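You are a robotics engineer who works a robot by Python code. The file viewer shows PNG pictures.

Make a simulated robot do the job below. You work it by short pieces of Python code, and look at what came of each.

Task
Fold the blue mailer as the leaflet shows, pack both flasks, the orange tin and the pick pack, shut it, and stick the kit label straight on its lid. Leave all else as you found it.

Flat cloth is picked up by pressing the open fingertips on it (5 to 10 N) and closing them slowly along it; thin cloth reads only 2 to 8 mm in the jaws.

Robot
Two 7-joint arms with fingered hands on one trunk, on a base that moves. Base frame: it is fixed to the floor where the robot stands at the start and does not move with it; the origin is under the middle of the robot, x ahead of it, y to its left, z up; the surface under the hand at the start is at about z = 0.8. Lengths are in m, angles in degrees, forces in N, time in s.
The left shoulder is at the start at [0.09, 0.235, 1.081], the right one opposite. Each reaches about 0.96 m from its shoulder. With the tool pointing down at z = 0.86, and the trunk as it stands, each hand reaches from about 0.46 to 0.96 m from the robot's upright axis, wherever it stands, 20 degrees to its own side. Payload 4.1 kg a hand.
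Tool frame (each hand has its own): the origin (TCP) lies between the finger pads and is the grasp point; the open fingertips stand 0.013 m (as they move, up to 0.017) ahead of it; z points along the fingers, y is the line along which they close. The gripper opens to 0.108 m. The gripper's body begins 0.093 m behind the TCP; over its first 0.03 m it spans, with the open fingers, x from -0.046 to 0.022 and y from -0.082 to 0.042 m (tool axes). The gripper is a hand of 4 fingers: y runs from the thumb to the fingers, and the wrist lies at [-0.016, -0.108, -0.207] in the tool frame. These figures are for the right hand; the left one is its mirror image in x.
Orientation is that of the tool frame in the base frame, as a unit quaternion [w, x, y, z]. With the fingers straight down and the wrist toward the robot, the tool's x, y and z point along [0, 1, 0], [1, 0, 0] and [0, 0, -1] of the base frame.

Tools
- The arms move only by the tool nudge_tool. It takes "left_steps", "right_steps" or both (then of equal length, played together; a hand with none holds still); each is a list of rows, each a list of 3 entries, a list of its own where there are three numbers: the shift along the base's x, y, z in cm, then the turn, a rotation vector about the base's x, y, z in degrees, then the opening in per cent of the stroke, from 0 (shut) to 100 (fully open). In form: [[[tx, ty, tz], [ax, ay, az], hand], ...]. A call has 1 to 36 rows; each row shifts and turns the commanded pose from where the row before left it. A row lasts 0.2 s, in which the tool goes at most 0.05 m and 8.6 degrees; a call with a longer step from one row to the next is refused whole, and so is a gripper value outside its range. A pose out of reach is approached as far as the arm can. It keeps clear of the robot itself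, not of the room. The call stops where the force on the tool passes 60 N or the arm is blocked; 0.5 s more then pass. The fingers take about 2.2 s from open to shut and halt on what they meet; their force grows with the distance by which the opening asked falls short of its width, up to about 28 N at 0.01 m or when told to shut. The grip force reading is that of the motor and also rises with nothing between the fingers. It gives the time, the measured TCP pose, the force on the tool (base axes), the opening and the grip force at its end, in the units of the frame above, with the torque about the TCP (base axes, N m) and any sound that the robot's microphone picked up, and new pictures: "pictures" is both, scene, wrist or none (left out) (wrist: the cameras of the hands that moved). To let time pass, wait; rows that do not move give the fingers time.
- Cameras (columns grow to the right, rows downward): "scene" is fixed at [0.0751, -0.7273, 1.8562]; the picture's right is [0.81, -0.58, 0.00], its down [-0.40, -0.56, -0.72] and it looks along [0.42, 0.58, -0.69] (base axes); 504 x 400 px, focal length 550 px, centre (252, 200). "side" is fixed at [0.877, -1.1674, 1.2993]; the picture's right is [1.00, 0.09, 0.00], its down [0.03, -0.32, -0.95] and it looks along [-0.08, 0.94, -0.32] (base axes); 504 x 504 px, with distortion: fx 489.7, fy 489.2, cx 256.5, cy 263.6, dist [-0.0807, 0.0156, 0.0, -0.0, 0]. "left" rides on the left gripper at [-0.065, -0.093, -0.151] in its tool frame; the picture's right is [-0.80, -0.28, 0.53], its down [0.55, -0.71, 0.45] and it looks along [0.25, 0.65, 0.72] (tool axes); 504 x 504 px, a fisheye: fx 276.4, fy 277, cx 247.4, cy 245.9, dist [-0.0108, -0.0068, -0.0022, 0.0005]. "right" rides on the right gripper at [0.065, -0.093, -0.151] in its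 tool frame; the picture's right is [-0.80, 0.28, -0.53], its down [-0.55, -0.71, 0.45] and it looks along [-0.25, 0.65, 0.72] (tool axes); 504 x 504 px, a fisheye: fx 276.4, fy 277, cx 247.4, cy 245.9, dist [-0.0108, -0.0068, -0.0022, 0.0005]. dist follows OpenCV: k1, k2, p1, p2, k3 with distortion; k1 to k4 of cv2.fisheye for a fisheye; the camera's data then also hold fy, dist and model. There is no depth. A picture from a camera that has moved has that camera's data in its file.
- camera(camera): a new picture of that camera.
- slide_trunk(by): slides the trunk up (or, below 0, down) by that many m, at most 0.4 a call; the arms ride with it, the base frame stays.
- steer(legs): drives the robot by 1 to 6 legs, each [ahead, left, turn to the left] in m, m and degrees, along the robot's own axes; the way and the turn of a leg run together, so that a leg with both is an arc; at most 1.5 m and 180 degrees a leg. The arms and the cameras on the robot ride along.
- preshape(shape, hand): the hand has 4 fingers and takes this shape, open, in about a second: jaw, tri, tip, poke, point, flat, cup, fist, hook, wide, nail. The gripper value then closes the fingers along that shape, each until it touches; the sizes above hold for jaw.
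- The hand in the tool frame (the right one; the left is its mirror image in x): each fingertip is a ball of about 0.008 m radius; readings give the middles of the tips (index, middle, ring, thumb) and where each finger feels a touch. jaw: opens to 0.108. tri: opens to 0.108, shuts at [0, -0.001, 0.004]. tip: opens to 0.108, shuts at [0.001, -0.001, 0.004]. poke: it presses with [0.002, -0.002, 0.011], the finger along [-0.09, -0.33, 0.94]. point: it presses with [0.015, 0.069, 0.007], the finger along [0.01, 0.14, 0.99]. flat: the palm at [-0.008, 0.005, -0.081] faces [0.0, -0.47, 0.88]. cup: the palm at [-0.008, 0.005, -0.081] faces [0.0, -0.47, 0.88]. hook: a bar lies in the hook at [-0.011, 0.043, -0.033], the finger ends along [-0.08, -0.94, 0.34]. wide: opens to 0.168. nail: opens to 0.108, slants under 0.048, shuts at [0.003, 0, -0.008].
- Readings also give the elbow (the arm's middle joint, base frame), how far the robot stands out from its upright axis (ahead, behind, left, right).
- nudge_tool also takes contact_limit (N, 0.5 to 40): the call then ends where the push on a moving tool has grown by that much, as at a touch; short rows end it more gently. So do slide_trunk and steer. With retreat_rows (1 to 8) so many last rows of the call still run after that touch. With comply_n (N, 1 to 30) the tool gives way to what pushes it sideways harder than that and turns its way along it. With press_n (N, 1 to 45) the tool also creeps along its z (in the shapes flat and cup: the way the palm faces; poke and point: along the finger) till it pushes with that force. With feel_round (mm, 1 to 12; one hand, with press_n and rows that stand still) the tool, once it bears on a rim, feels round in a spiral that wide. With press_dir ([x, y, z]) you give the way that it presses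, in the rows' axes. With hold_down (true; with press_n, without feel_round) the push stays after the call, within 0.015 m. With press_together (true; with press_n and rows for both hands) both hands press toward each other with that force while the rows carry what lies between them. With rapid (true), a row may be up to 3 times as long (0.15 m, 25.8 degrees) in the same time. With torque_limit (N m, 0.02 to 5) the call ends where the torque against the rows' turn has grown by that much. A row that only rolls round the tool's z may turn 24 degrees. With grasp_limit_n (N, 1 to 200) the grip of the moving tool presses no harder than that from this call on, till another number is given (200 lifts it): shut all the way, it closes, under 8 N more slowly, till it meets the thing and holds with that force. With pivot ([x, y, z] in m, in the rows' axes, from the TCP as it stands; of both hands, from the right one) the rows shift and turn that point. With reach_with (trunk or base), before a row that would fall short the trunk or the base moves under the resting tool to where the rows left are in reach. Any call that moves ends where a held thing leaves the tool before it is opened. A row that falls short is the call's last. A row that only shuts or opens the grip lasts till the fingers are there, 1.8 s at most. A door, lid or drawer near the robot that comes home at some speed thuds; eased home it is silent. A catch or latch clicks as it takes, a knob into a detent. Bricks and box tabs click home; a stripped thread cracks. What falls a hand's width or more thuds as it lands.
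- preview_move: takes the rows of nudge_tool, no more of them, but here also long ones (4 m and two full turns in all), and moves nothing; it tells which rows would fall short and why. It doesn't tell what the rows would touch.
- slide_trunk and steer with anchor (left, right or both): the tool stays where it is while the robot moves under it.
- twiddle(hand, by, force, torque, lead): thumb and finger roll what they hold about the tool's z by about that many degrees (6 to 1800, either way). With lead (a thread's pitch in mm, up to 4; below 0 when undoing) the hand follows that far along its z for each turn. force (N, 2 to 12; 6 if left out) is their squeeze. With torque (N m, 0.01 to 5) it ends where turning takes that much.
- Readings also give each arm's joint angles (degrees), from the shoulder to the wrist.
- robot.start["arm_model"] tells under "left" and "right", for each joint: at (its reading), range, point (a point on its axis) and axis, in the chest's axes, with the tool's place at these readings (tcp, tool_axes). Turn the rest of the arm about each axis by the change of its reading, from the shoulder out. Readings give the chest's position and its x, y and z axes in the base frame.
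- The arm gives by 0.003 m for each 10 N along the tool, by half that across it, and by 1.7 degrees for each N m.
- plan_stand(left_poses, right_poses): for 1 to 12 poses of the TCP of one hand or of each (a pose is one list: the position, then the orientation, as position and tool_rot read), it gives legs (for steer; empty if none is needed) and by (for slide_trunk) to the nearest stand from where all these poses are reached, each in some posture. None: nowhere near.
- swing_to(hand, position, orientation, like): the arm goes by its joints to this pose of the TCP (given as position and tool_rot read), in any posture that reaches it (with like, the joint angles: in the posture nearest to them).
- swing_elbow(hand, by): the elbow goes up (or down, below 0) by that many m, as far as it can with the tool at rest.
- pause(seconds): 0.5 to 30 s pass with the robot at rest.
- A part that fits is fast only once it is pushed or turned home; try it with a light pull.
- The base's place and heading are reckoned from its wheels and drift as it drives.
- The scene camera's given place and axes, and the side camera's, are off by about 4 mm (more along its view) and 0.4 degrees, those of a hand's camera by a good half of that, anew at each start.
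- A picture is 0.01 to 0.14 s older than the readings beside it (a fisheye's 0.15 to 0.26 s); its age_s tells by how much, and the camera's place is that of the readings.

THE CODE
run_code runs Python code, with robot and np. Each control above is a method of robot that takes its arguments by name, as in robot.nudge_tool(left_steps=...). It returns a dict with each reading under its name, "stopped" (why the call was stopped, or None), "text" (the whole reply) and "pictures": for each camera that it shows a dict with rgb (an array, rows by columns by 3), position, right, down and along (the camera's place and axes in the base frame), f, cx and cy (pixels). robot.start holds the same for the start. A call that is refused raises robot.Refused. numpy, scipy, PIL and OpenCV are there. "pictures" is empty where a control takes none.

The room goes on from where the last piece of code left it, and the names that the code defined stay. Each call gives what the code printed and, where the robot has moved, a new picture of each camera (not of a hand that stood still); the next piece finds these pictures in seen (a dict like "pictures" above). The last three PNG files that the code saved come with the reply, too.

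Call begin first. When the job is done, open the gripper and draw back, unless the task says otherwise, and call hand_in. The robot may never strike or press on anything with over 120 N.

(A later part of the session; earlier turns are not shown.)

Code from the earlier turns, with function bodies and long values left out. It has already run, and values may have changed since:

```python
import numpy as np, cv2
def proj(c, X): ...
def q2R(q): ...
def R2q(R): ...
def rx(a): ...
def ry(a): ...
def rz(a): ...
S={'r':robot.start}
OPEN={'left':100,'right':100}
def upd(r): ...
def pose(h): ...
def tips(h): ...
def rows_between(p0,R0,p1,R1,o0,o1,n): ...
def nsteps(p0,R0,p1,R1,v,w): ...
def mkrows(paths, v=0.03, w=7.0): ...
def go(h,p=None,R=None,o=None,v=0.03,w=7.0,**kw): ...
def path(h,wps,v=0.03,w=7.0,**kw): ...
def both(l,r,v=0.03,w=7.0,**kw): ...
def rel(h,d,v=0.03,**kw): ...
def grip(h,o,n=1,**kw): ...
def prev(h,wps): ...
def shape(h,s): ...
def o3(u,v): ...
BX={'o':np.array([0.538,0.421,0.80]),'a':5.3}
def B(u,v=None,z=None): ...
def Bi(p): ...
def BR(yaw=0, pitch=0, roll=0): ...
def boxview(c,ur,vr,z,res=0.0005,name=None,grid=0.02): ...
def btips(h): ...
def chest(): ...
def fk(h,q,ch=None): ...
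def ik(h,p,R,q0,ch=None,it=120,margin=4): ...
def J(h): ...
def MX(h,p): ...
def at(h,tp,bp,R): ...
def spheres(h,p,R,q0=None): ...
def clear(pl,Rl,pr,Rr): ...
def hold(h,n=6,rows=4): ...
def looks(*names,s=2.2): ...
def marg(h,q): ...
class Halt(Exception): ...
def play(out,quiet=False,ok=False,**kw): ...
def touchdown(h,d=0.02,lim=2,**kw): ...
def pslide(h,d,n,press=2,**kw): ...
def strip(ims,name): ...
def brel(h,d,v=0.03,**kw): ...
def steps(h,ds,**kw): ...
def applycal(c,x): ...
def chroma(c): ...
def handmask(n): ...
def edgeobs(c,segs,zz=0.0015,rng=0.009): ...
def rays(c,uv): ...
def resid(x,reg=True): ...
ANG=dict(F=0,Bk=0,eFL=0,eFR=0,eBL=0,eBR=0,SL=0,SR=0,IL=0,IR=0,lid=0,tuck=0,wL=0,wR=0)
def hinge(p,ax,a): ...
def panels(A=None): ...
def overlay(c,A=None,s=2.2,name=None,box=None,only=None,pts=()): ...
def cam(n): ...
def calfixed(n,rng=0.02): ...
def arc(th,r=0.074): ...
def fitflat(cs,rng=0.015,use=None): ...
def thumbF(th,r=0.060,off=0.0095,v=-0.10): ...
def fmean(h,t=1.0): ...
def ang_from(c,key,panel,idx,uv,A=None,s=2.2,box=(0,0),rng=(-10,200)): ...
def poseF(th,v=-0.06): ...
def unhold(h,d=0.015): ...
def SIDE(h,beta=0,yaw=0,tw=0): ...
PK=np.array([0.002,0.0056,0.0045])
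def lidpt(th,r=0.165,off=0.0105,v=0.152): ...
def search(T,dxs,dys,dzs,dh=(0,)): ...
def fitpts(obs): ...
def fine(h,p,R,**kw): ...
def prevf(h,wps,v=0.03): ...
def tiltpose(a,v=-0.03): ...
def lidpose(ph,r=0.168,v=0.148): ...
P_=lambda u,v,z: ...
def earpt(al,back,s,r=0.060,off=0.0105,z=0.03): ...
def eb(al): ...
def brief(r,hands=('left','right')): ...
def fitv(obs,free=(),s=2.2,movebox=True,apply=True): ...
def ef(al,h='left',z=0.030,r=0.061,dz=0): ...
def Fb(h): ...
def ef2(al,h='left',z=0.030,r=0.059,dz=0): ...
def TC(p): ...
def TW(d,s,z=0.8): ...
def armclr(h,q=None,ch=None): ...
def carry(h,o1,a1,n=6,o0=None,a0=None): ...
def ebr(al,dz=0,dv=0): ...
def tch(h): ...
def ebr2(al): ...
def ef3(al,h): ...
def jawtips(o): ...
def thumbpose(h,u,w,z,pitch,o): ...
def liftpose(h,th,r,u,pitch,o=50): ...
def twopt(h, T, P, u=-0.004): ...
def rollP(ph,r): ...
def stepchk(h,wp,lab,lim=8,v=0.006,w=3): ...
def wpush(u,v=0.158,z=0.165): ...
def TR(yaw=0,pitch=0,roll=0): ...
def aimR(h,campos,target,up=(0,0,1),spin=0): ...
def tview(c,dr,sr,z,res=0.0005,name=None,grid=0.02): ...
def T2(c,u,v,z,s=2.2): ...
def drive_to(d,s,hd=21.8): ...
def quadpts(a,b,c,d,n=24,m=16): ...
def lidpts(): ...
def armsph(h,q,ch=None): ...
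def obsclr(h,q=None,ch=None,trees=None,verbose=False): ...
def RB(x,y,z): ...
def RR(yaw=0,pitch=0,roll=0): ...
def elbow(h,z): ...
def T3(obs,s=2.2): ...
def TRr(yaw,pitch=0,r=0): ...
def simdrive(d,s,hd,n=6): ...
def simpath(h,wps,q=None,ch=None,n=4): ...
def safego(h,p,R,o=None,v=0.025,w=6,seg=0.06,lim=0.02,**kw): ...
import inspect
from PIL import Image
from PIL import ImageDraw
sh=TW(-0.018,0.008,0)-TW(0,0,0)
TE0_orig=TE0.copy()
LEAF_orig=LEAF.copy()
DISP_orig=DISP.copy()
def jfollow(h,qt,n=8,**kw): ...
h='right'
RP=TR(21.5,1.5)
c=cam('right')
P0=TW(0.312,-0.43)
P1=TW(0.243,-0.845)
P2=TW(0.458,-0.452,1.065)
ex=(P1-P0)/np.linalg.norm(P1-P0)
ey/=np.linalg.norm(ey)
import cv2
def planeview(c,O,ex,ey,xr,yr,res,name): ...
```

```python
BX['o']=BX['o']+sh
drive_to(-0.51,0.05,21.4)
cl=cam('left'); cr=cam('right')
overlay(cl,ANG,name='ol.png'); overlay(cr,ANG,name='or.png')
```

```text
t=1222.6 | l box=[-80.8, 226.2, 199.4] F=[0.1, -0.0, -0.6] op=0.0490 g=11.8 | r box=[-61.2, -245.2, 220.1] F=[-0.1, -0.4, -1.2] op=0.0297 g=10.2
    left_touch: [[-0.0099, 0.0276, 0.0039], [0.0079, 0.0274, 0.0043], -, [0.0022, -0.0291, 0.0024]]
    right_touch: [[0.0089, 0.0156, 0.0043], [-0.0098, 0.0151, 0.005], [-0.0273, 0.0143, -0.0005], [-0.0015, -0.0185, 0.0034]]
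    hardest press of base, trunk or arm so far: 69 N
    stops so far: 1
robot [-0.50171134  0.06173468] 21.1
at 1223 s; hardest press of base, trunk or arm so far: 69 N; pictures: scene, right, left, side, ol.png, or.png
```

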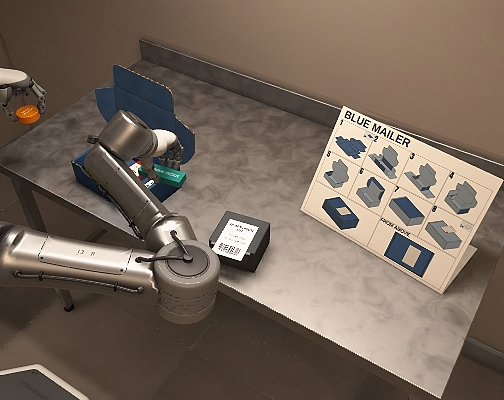

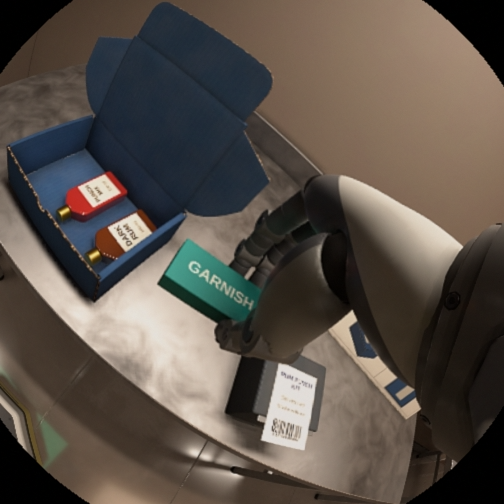

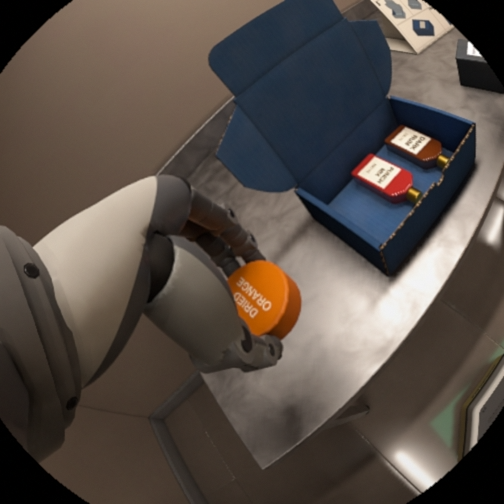

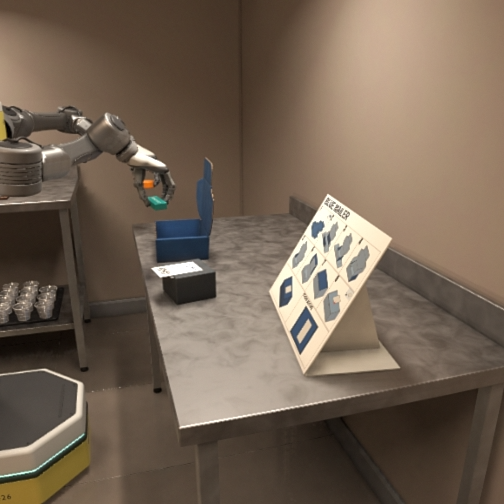

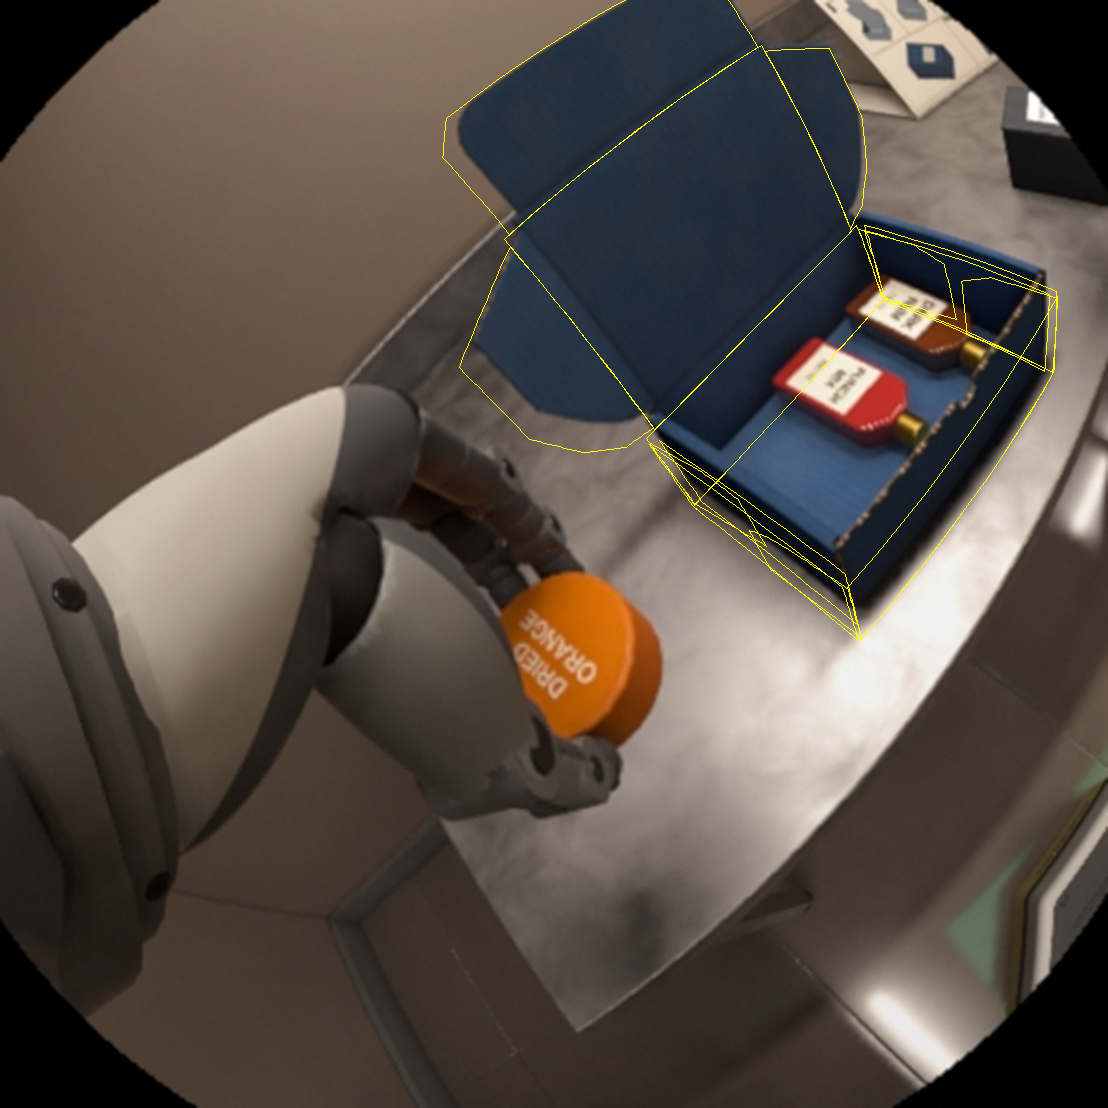

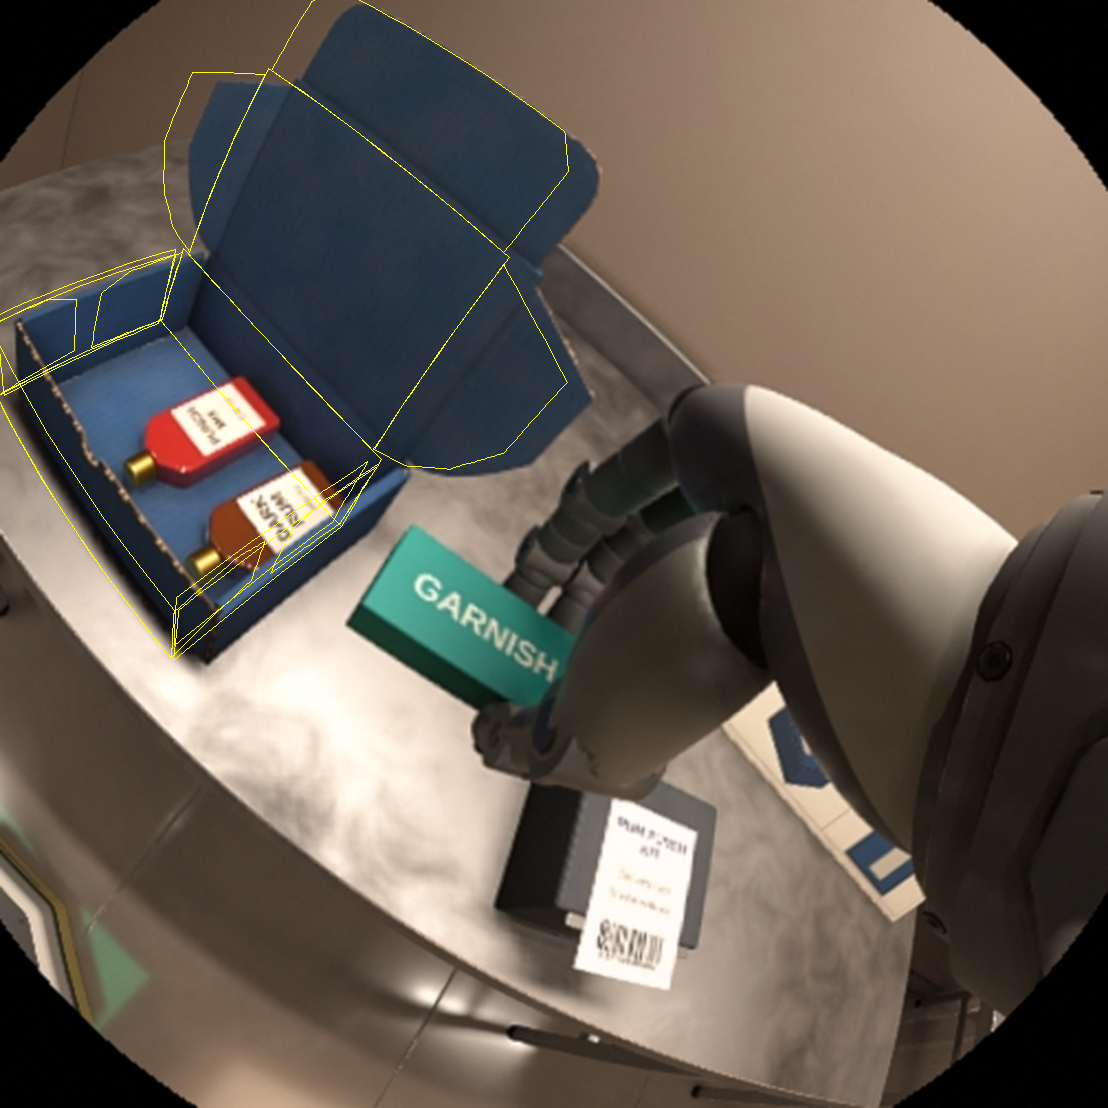

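```python
TE0=TE0_orig.copy(); LEAF=LEAF_orig.copy(); DISP=DISP_orig.copy()
fitv([(cl,838,549,'SL',1),(cl,652,417,'SL',2),(cl,1045,270,'SR',1),(cl,858,210,'SR',2),(cl,520,220,'lid',1),
      (cr,16,322,'SL',1),(cr,205,250,'SL',2),(cr,215,612,'SR',1),(cr,408,472,'SR',2),(cr,297,78,'lid',1),(cr,541,272,'lid',2)],free=('lid','Bk'))
print(TC(BX['o']),ANG)
overlay(cl,ANG,name='ol.png'); overlay(cr,ANG,name='or.png')
```

```text
res [[-2, -1], [-1, 1], [-1, 2], [2, 2], [-5, 0], [0, -1], [-3, 4], [3, 2], [0, 1], [-1, 0], [0, 3]]
move [19.6 -9.6 -0.4] {'lid': np.float64(11.1), 'Bk': np.float64(78.2)}
{'o': array([0.47527533, 0.40642232, 0.8       ]), 'a': np.float64(16.612595365339235)}
[0.13269716 0.02443381] {'F': 88.80589493788789, 'Bk': 78.23126608877133, 'eFL': 87, 'eFR': 94, 'eBL': 94.06147643916769, 'eBR': 90, 'SL': 90, 'SR': 90, 'IL': 180, 'IR': 180, 'lid': 11.050674991564287, 'tuck': 0, 'wL': 13, 'wR': 0}
at 1223 s; hardest press of base, trunk or arm so far: 69 N; pictures: ol.png, or.png
```

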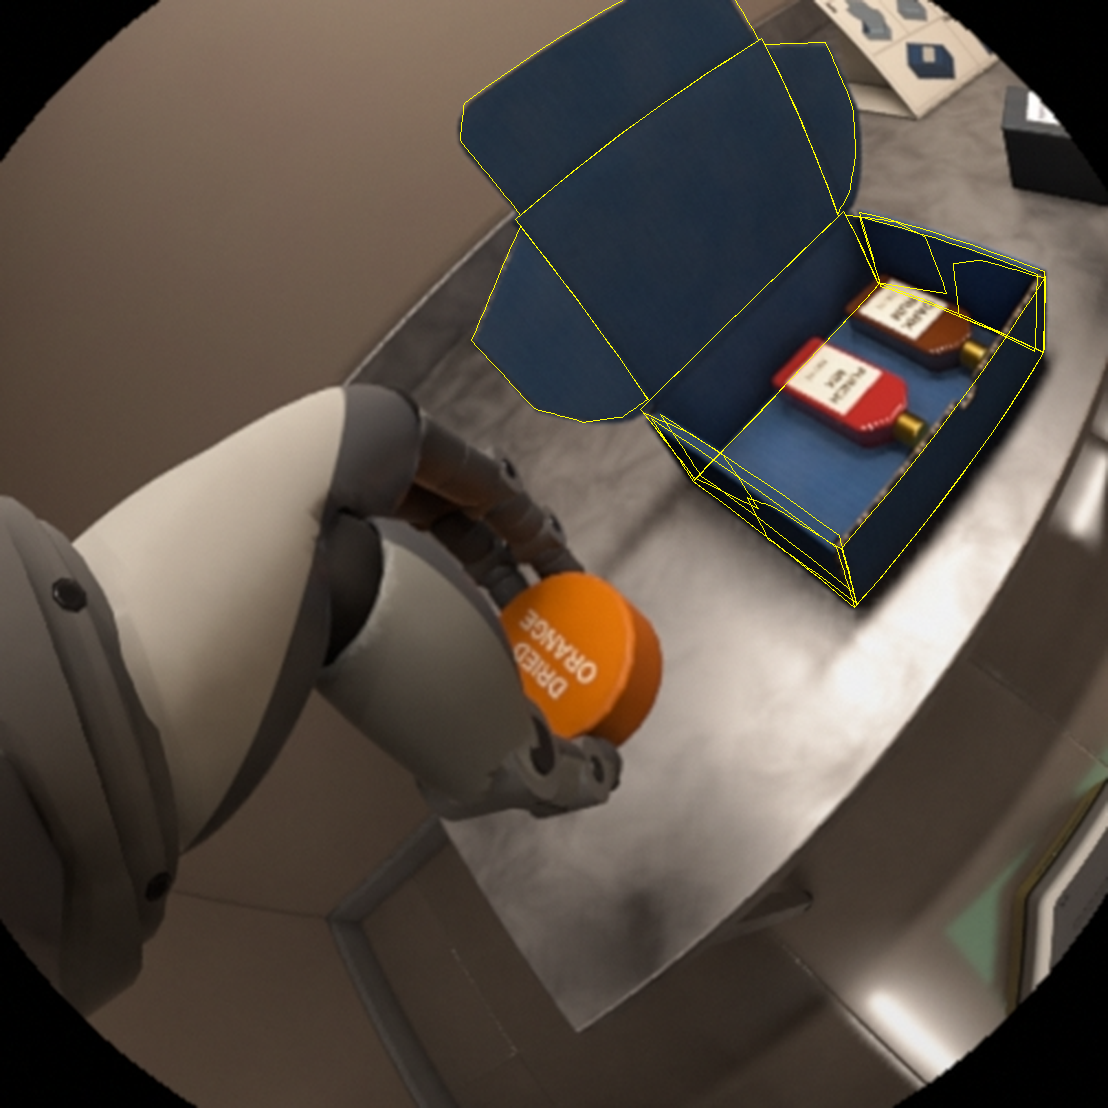

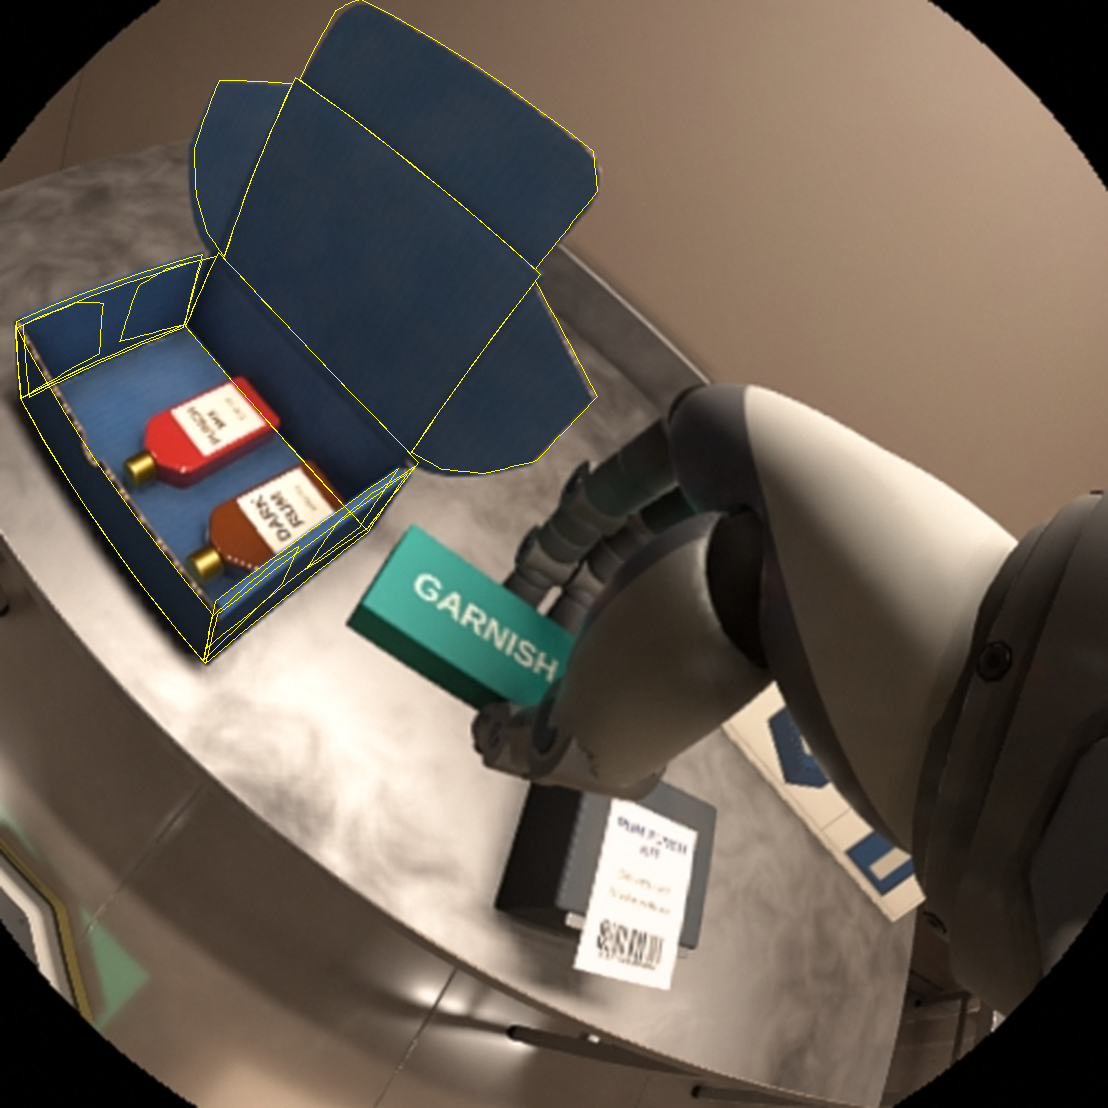

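```python
ANG['Bk']=84; ANG['lid']=2
h='left'
RT=BR(-15,3,1.5)
safego(h,B(-0.005,0.068,0.13),RT,v=0.025,lim=0.005)
cl=cam('left'); boxview(cl,(-0.11,0.11),(-0.14,0.14),0.028,res=0.0004,name='b.png')
cr=cam('right'); boxview(cr,(-0.11,0.11),(-0.14,0.14),0.028,res=0.0004,name='b2.png')
```

```text
left [0.1347 0.0934 0.9304] {'leaf': 0.545, 'lid': 0.05, 'disp': 0.366, 'wall': 0.522, 'table': 0.279} [67, 42, -77, 112, 35, -69, 72] 1.1416
at 1228 s; hardest press of base, trunk or arm so far: 69 N; pictures: scene, left, side, b.png, b2.png
```

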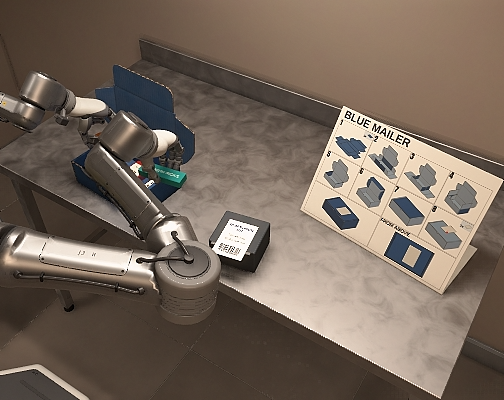

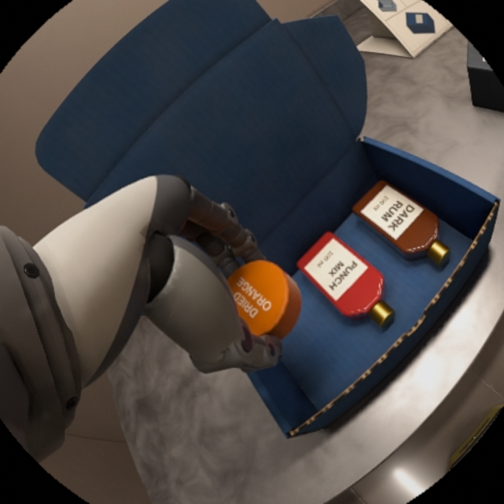

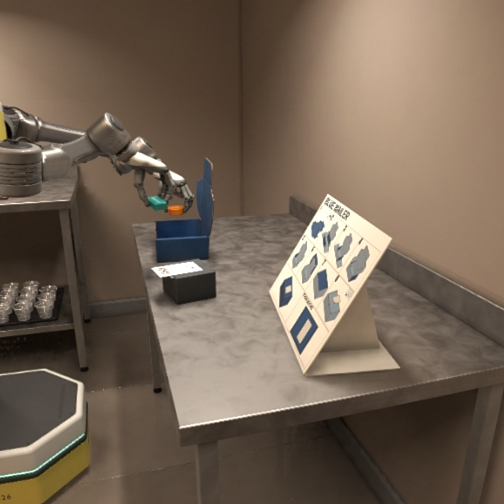

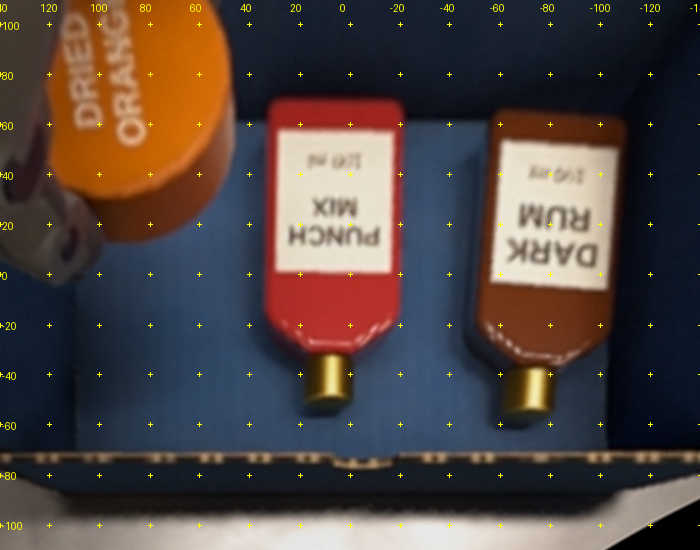

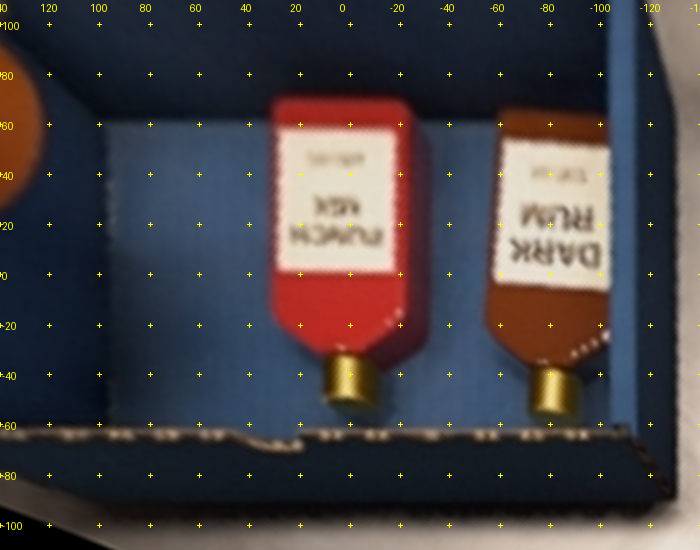

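```python
r=go(h,B(0.0,0.067,0.07),RT,v=0.012,contact_limit=3,ok=True,quiet=True); print(r['stopped'],Bi(pose(h)[0]),Fb(h),tch(h))
if r['stopped'] is None:
    r=go(h,B(0.0,0.067,0.03),RT,v=0.008,contact_limit=3,ok=True,quiet=True); print(r['stopped'],Bi(pose(h)[0]),Fb(h),tch(h))
if r['stopped'] is None:
    r=go(h,B(0.0,0.067,0.014),RT,v=0.002,contact_limit=2,ok=True,quiet=True); print(r['stopped'],Bi(pose(h)[0]),Fb(h),tch(h),armclr(h))
```

```text
None [-0.00027229  0.06475857  0.0694    ] [-0.2657865 -1.5903954 -0.3      ] [[-0.0094, 0.0258, 0.0044], [0.0081, 0.0271, 0.0038], None, [0.002, -0.029, 0.0035]]
None [-0.00026697  0.06757459  0.0283    ] [-0.05717981 -0.19165195  0.        ] [[-0.009, 0.0261, 0.0038], [0.0074, 0.0277, 0.0042], None, [0.0018, -0.0286, 0.0031]]
t=1235.4 | l box=[0.7, 67.6, 19.4] F=[-0.7, 0.4, 0.3] op=0.0493 g=12.3
    left_touch: [[-0.0089, 0.0257, 0.0047], [0.008, 0.0269, 0.0045], -, [0.002, -0.0288, 0.0036]]
    right_touch: [[0.0087, 0.0154, 0.0041], [-0.0087, 0.015, 0.0039], [-0.0271, 0.0146, 0.0007], [-0.0023, -0.019, 0.0037]]
    hardest press of base, trunk or arm so far: 69 N
    stops so far: 1
    stopped in row 8 (left hand): the force on the tool changed by as much as was asked
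stopped in row 8 (left hand): the force on the tool changed by as much as was asked; the commanded pose now lies on the row's line, as far along as the tool got [0.00068124 0.06760476 0.0194    ] [-0.70942799  0.42037117  0.3       ] [[-0.0089, 0.0257, 0.0047], [0.008, 0.0269, 0.0045], None, [0.002, -0.0288, 0.0036]] 0.16680619586279527
at 1235 s; hardest press of base, trunk or arm so far: 69 N; pictures: scene, left, side
```

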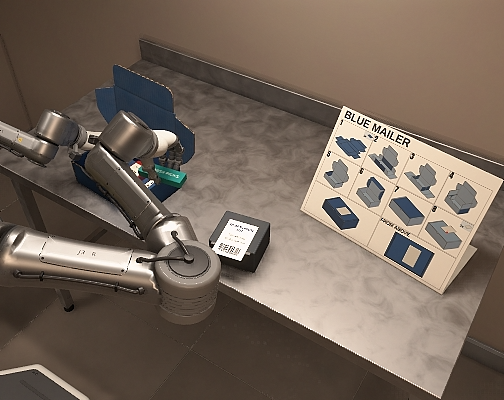

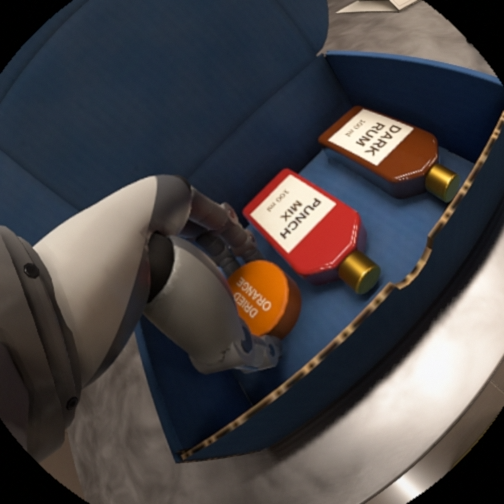

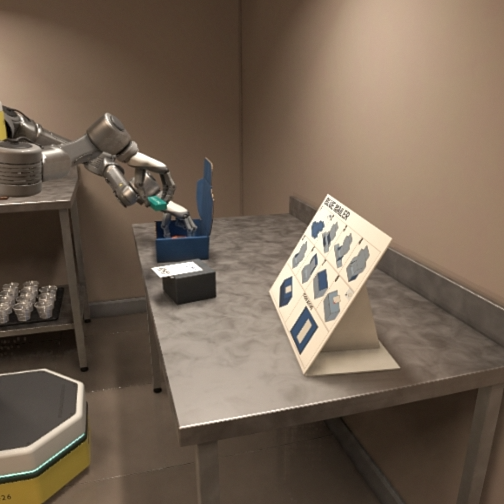

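```python
grip(h,57,2)
r=go(h,B(0.0,0.067,0.06),RT,v=0.008,contact_limit=3,ok=True,quiet=True); print(r['stopped'],Bi(pose(h)[0]),Fb(h),tch(h))
safego(h,B(-0.01,0.07,0.14),RT,v=0.02,lim=0.005)
safego(h,B(-0.06,0.21,0.20),BR(-15,5),v=0.03,lim=0.005)
h='right'
RP=BR(0,1.5)
safego(h,B(0.0,-0.032,0.14),RP,v=0.025,lim=0.005)
cl=cam('left'); boxview(cl,(-0.11,0.11),(-0.14,0.14),0.028,res=0.0004,name='b.png')
```

```text
t=1237.1 | l box=[0.5, 67.4, 19.4] F=[0.4, 0.2, -0.2] op=0.0610 g=0.0
    left_mean force: [-0.24, -0.16, 0.19]
    right_mean force: [0.06, -0.04, -0.36]
    right_touch: [[0.0086, 0.0151, 0.004], [-0.0101, 0.0154, 0.0029], [-0.027, 0.0155, -0.0001], [-0.0015, -0.019, 0.0028]]
    hardest press of base, trunk or arm so far: 69 N
    stops so far: 1
None [-0.0005227   0.06566813  0.0596    ] [-0.61202312 -0.65224819 -0.2       ] None
left [0.1284 0.0936 0.9399] {'leaf': 0.55, 'lid': 0.055, 'disp': 0.37, 'wall': 0.526, 'table': 0.288} [66, 42, -75, 114, 36, -71, 72] 1.1402
left [0.0905 0.2398 0.9992] {'leaf': 0.714, 'lid': 0.109, 'disp': 0.53, 'wall': 0.566, 'table': 0.264} [61, 68, -68, 130, 42, -63, 67] 1.1971
right [ 0.1299 -0.0053  0.9411] {'leaf': 0.448, 'lid': 0.045, 'disp': 0.161, 'wall': 0.528, 'table': 0.242} [57, 36, -62, 113, 29, -94, 83] 1.0738
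at 1250 s; hardest press of base, trunk or arm so far: 69 N; pictures: scene, right, left, side, b.png
```

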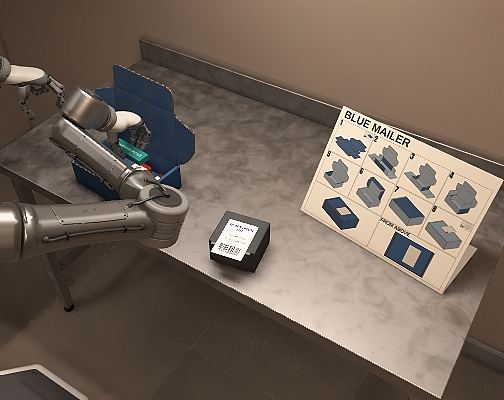

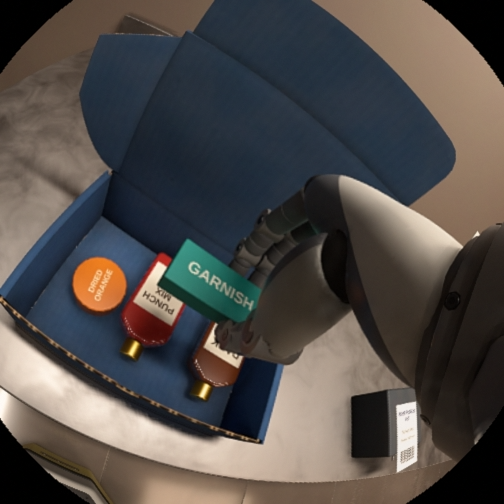

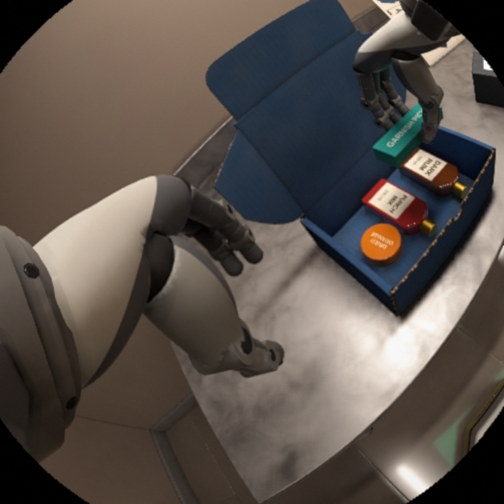

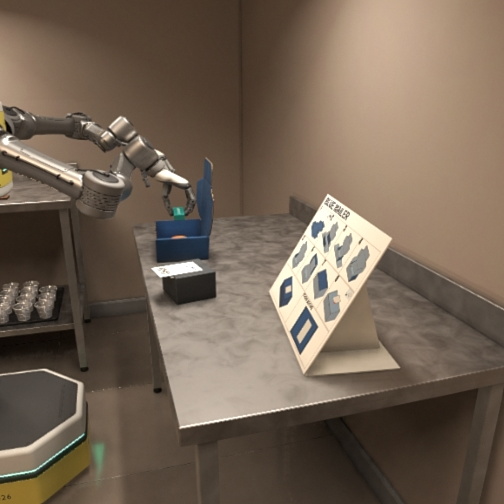

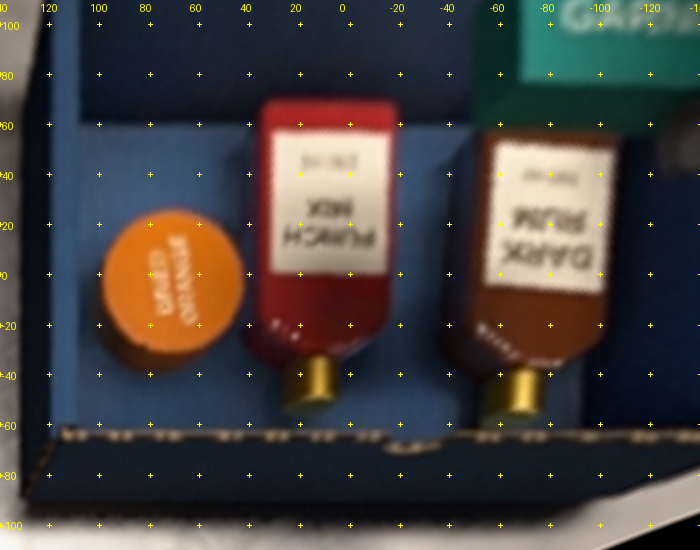

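```python
r=go(h,B(0.012,-0.031,0.09),RP,v=0.012,contact_limit=3,ok=True,quiet=True); print(r['stopped'],Bi(pose(h)[0]),Fb(h),armclr(h))
if r['stopped'] is None:
    r=go(h,B(0.012,-0.031,0.052),RP,v=0.008,contact_limit=3,ok=True,quiet=True); print(r['stopped'],Bi(pose(h)[0]),Fb(h),armclr(h))
if r['stopped'] is None:
    r=go(h,B(0.012,-0.031,0.036),RP,v=0.002,contact_limit=2,ok=True,quiet=True); print(r['stopped'],Bi(pose(h)[0]),Fb(h),tch(h),armclr(h))
if r['stopped'] is not None and Bi(pose(h)[0])[2]<0.045:
    grip(h,42,2)
    r=go(h,B(0.012,-0.031,0.08),RP,v=0.008,contact_limit=3,ok=True,quiet=True); print(r['stopped'],Bi(pose(h)[0]),Fb(h),tch(h))
    safego(h,B(-0.01,-0.04,0.15),RP,v=0.02,lim=0.005)
    safego(h,B(-0.06,-0.19,0.20),BR(15,5),v=0.03,lim=0.005)
cl=cam('left'); boxview(cl,(-0.11,0.11),(-0.14,0.14),0.044,res=0.0004,name='b.png')
```

```text
None [ 0.01267875 -0.0310429   0.0902    ] [-0.7380179  0.3245452 -0.2      ] 0.22118846663588482
None [ 0.01115559 -0.03090153  0.0525    ] [ 0.3833039  -0.11435961 -0.4       ] 0.19742479322485473
t=1256.9 | r box=[11.4, -31.6, 40.8] F=[-0.2, 0.7, -0.1] op=0.0295 g=10.3
    right_touch: [[0.0078, 0.0154, 0.0045], [-0.0085, 0.0146, 0.0038], [-0.0256, 0.0155, 0.0], [-0.0019, -0.0186, 0.0028]]
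    hardest press of base, trunk or arm so far: 69 N
    stops so far: 1
    stopped in row 9 (right hand): the force on the tool changed by as much as was asked
stopped in row 9 (right hand): the force on the tool changed by as much as was asked; the commanded pose now lies on the row's line, as far along as the tool got [ 0.01136735 -0.03159084  0.0408    ] [-0.21176448  0.68931546 -0.1       ] [[0.0078, 0.0154, 0.0045], [-0.0085, 0.0146, 0.0038], [-0.0256, 0.0155, 0.0], [-0.0019, -0.0186, 0.0028]] 0.18802621206233538
t=1258.5 | r box=[11.4, -31.5, 40.6] F=[0.6, 0.0, 0.4] op=0.0456 g=0.0
    left_mean force: [-0.09, 0.02, -0.01]
    right_mean force: [0.06, 0.01, -0.01]
    hardest press of base, trunk or arm so far: 69 N
    stops so far: 1
None [ 0.0128217  -0.03056377  0.08      ] [-0.12599477  0.97679339  0.1       ] None
right [ 0.1185 -0.013   0.9515] {'leaf': 0.447, 'lid': 0.055, 'disp': 0.163, 'wall': 0.538, 'table': 0.243} [56, 37, -60, 116, 30, -96, 82] 1.0701
right [ 0.0578 -0.1575  0.9974] {'leaf': 0.396, 'lid': 0.114, 'disp': 0.168, 'wall': 0.599, 'table': 0.339} [44, 66, -49, 136, 39, -77, 66] 1.1321
at 1265 s; hardest press of base, trunk or arm so far: 69 N; pictures: scene, right, side, b.png
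```

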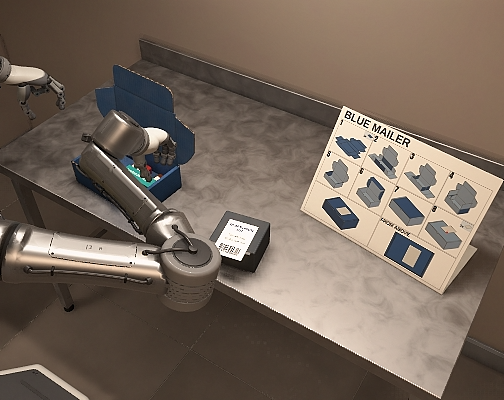

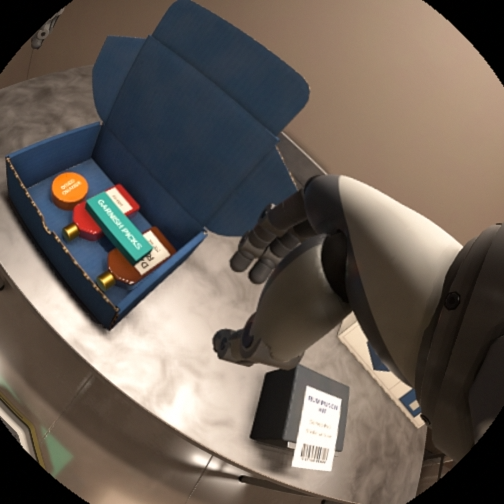

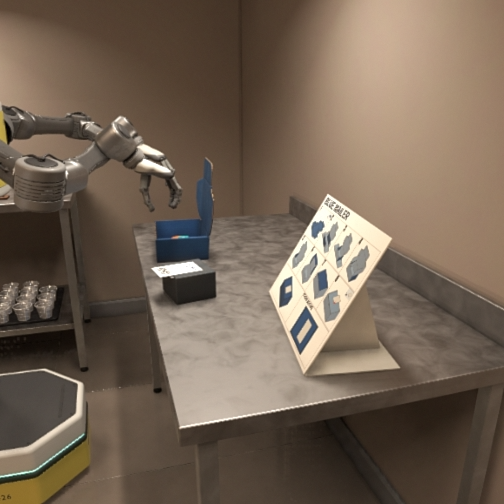

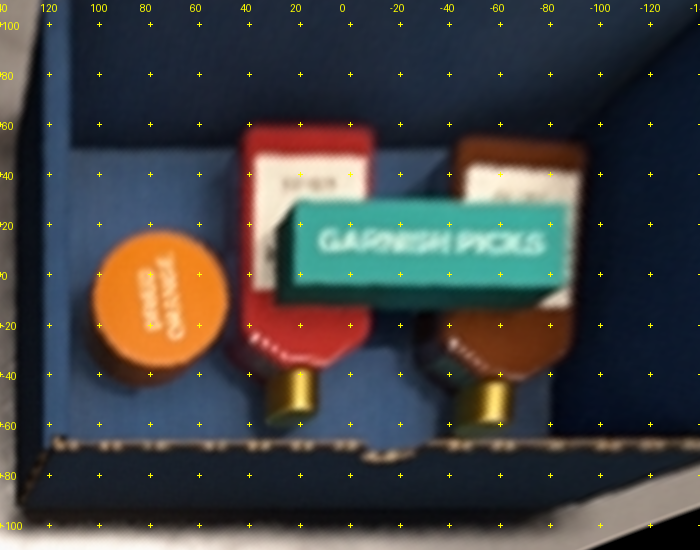

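```python
P=panels(ANG)
print(type(P), list(P.keys()))
for k in ('lid','wR','wL','tuck','Bk','SR','IR','F'):
    print(k, np.round(np.array([Bi(x) if np.abs(x[2])>0.5 else x for x in P[k]])*1000,1).tolist())
shape('left','poke'); shape('right','poke')
print(S['r']['left_fingertips'],S['r']['right_fingertips'],PK,OPEN)
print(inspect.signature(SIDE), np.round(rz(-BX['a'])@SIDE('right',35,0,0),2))
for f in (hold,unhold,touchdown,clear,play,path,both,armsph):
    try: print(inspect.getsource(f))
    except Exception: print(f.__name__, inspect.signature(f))
```

```text
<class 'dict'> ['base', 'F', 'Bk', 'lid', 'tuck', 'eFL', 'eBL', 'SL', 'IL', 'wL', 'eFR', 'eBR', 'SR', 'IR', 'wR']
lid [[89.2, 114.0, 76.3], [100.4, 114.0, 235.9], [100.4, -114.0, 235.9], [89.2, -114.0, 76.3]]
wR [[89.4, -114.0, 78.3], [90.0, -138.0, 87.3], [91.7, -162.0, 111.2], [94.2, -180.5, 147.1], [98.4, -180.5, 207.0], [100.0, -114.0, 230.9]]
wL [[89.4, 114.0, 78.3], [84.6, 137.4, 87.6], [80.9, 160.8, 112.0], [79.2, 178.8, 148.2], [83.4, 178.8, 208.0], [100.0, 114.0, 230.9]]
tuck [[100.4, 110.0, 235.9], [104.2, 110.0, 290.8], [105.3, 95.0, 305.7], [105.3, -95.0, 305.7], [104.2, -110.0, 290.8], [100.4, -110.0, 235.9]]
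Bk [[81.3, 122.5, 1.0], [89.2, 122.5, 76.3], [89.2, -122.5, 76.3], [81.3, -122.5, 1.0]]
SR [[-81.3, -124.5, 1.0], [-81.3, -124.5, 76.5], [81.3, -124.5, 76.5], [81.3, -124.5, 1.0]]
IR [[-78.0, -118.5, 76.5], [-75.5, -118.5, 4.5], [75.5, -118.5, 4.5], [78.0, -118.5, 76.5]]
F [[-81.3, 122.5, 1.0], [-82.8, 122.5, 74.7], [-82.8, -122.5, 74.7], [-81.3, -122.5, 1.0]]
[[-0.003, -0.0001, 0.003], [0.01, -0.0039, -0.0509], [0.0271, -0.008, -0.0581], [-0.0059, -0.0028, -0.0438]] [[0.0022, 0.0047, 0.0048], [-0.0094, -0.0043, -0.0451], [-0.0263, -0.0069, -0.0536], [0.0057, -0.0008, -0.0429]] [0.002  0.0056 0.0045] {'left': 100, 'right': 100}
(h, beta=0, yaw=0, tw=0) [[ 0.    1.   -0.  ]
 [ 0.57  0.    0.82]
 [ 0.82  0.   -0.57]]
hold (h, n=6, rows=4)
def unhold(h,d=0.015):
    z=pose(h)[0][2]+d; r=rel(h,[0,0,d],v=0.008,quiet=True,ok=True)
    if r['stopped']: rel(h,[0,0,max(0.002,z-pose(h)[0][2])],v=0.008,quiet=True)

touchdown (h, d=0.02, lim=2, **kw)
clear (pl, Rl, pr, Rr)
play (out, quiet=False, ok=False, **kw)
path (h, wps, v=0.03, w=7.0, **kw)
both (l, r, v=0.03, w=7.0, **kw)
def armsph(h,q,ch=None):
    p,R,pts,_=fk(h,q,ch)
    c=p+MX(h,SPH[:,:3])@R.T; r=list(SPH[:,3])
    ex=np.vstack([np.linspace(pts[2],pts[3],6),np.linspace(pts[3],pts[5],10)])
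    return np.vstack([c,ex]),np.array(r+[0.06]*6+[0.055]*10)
at 1268 s; hardest press of base, trunk or arm so far: 69 N; pictures: scene, right, left, side
```

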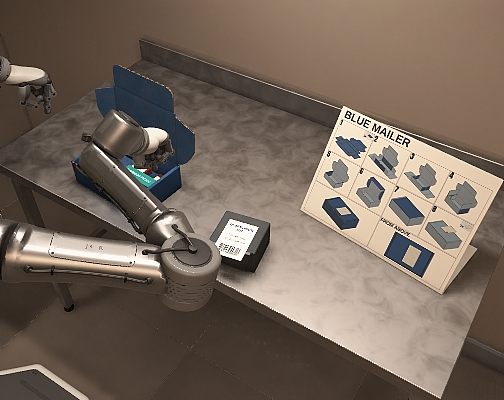

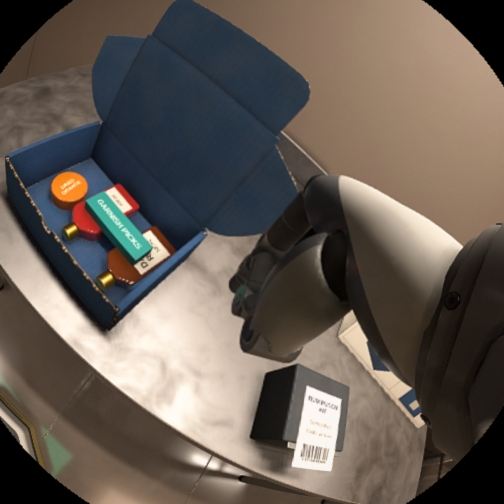

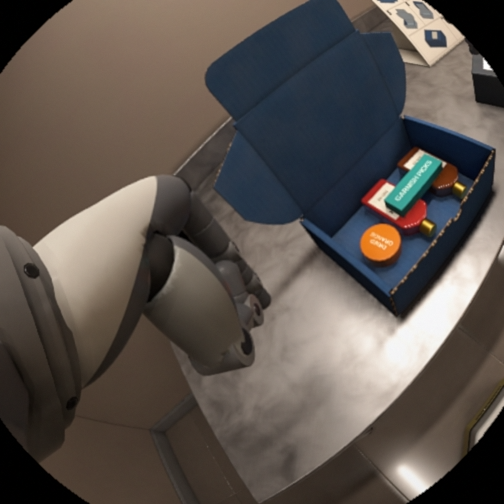

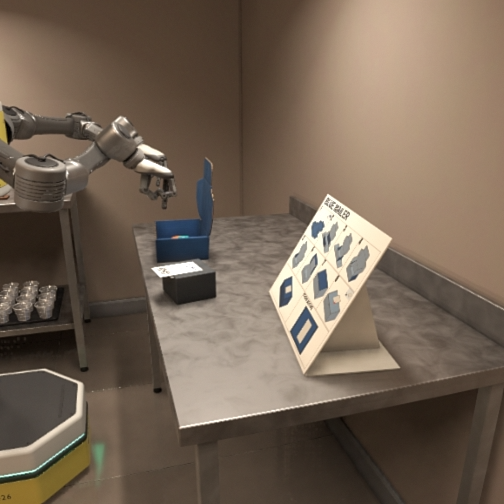

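```python
cr=cam('right'); cl=cam('left')
O=B(0.0892,0,0.0763); ey=B(0.1004,0,0.2359)-O; ey/=np.linalg.norm(ey); ex=B(0,-1,0)-B(0,0,0)
def gridded(im,xr,yr,res,name,step=0.02):
    I=Image.fromarray(im); d=ImageDraw.Draw(I)
    for x in np.arange(np.ceil(xr[0]/step)*step,xr[1],step):
        d.text(((x-xr[0])/res-8,0),str(int(round(x*1000))),fill='yellow')
        for y in np.arange(np.ceil(yr[0]/step)*step,yr[1],step):
            X,Y=(x-xr[0])/res,(yr[1]-y)/res; d.line([X-2,Y,X+2,Y],fill='yellow'); d.line([X,Y-2,X,Y+2],fill='yellow')
    for y in np.arange(np.ceil(yr[0]/step)*step,yr[1],step): d.text((0,(yr[1]-y)/res-5),str(int(round(y*1000))),fill='yellow')
    I.save(name)
for c,nm in ((cr,'pr.png'),(cl,'pl.png')):
    im=planeview(c,O,ex,ey,(-0.2,0.2),(-0.04,0.25),0.00035,None); im=np.clip(im.astype(float)*1.7,0,255).astype(np.uint8); gridded(im,(-0.2,0.2),(-0.04,0.25),0.00035,nm)
```

```text
at 1268 s; hardest press of base, trunk or arm so far: 69 N; pictures: pr.png, pl.png
```

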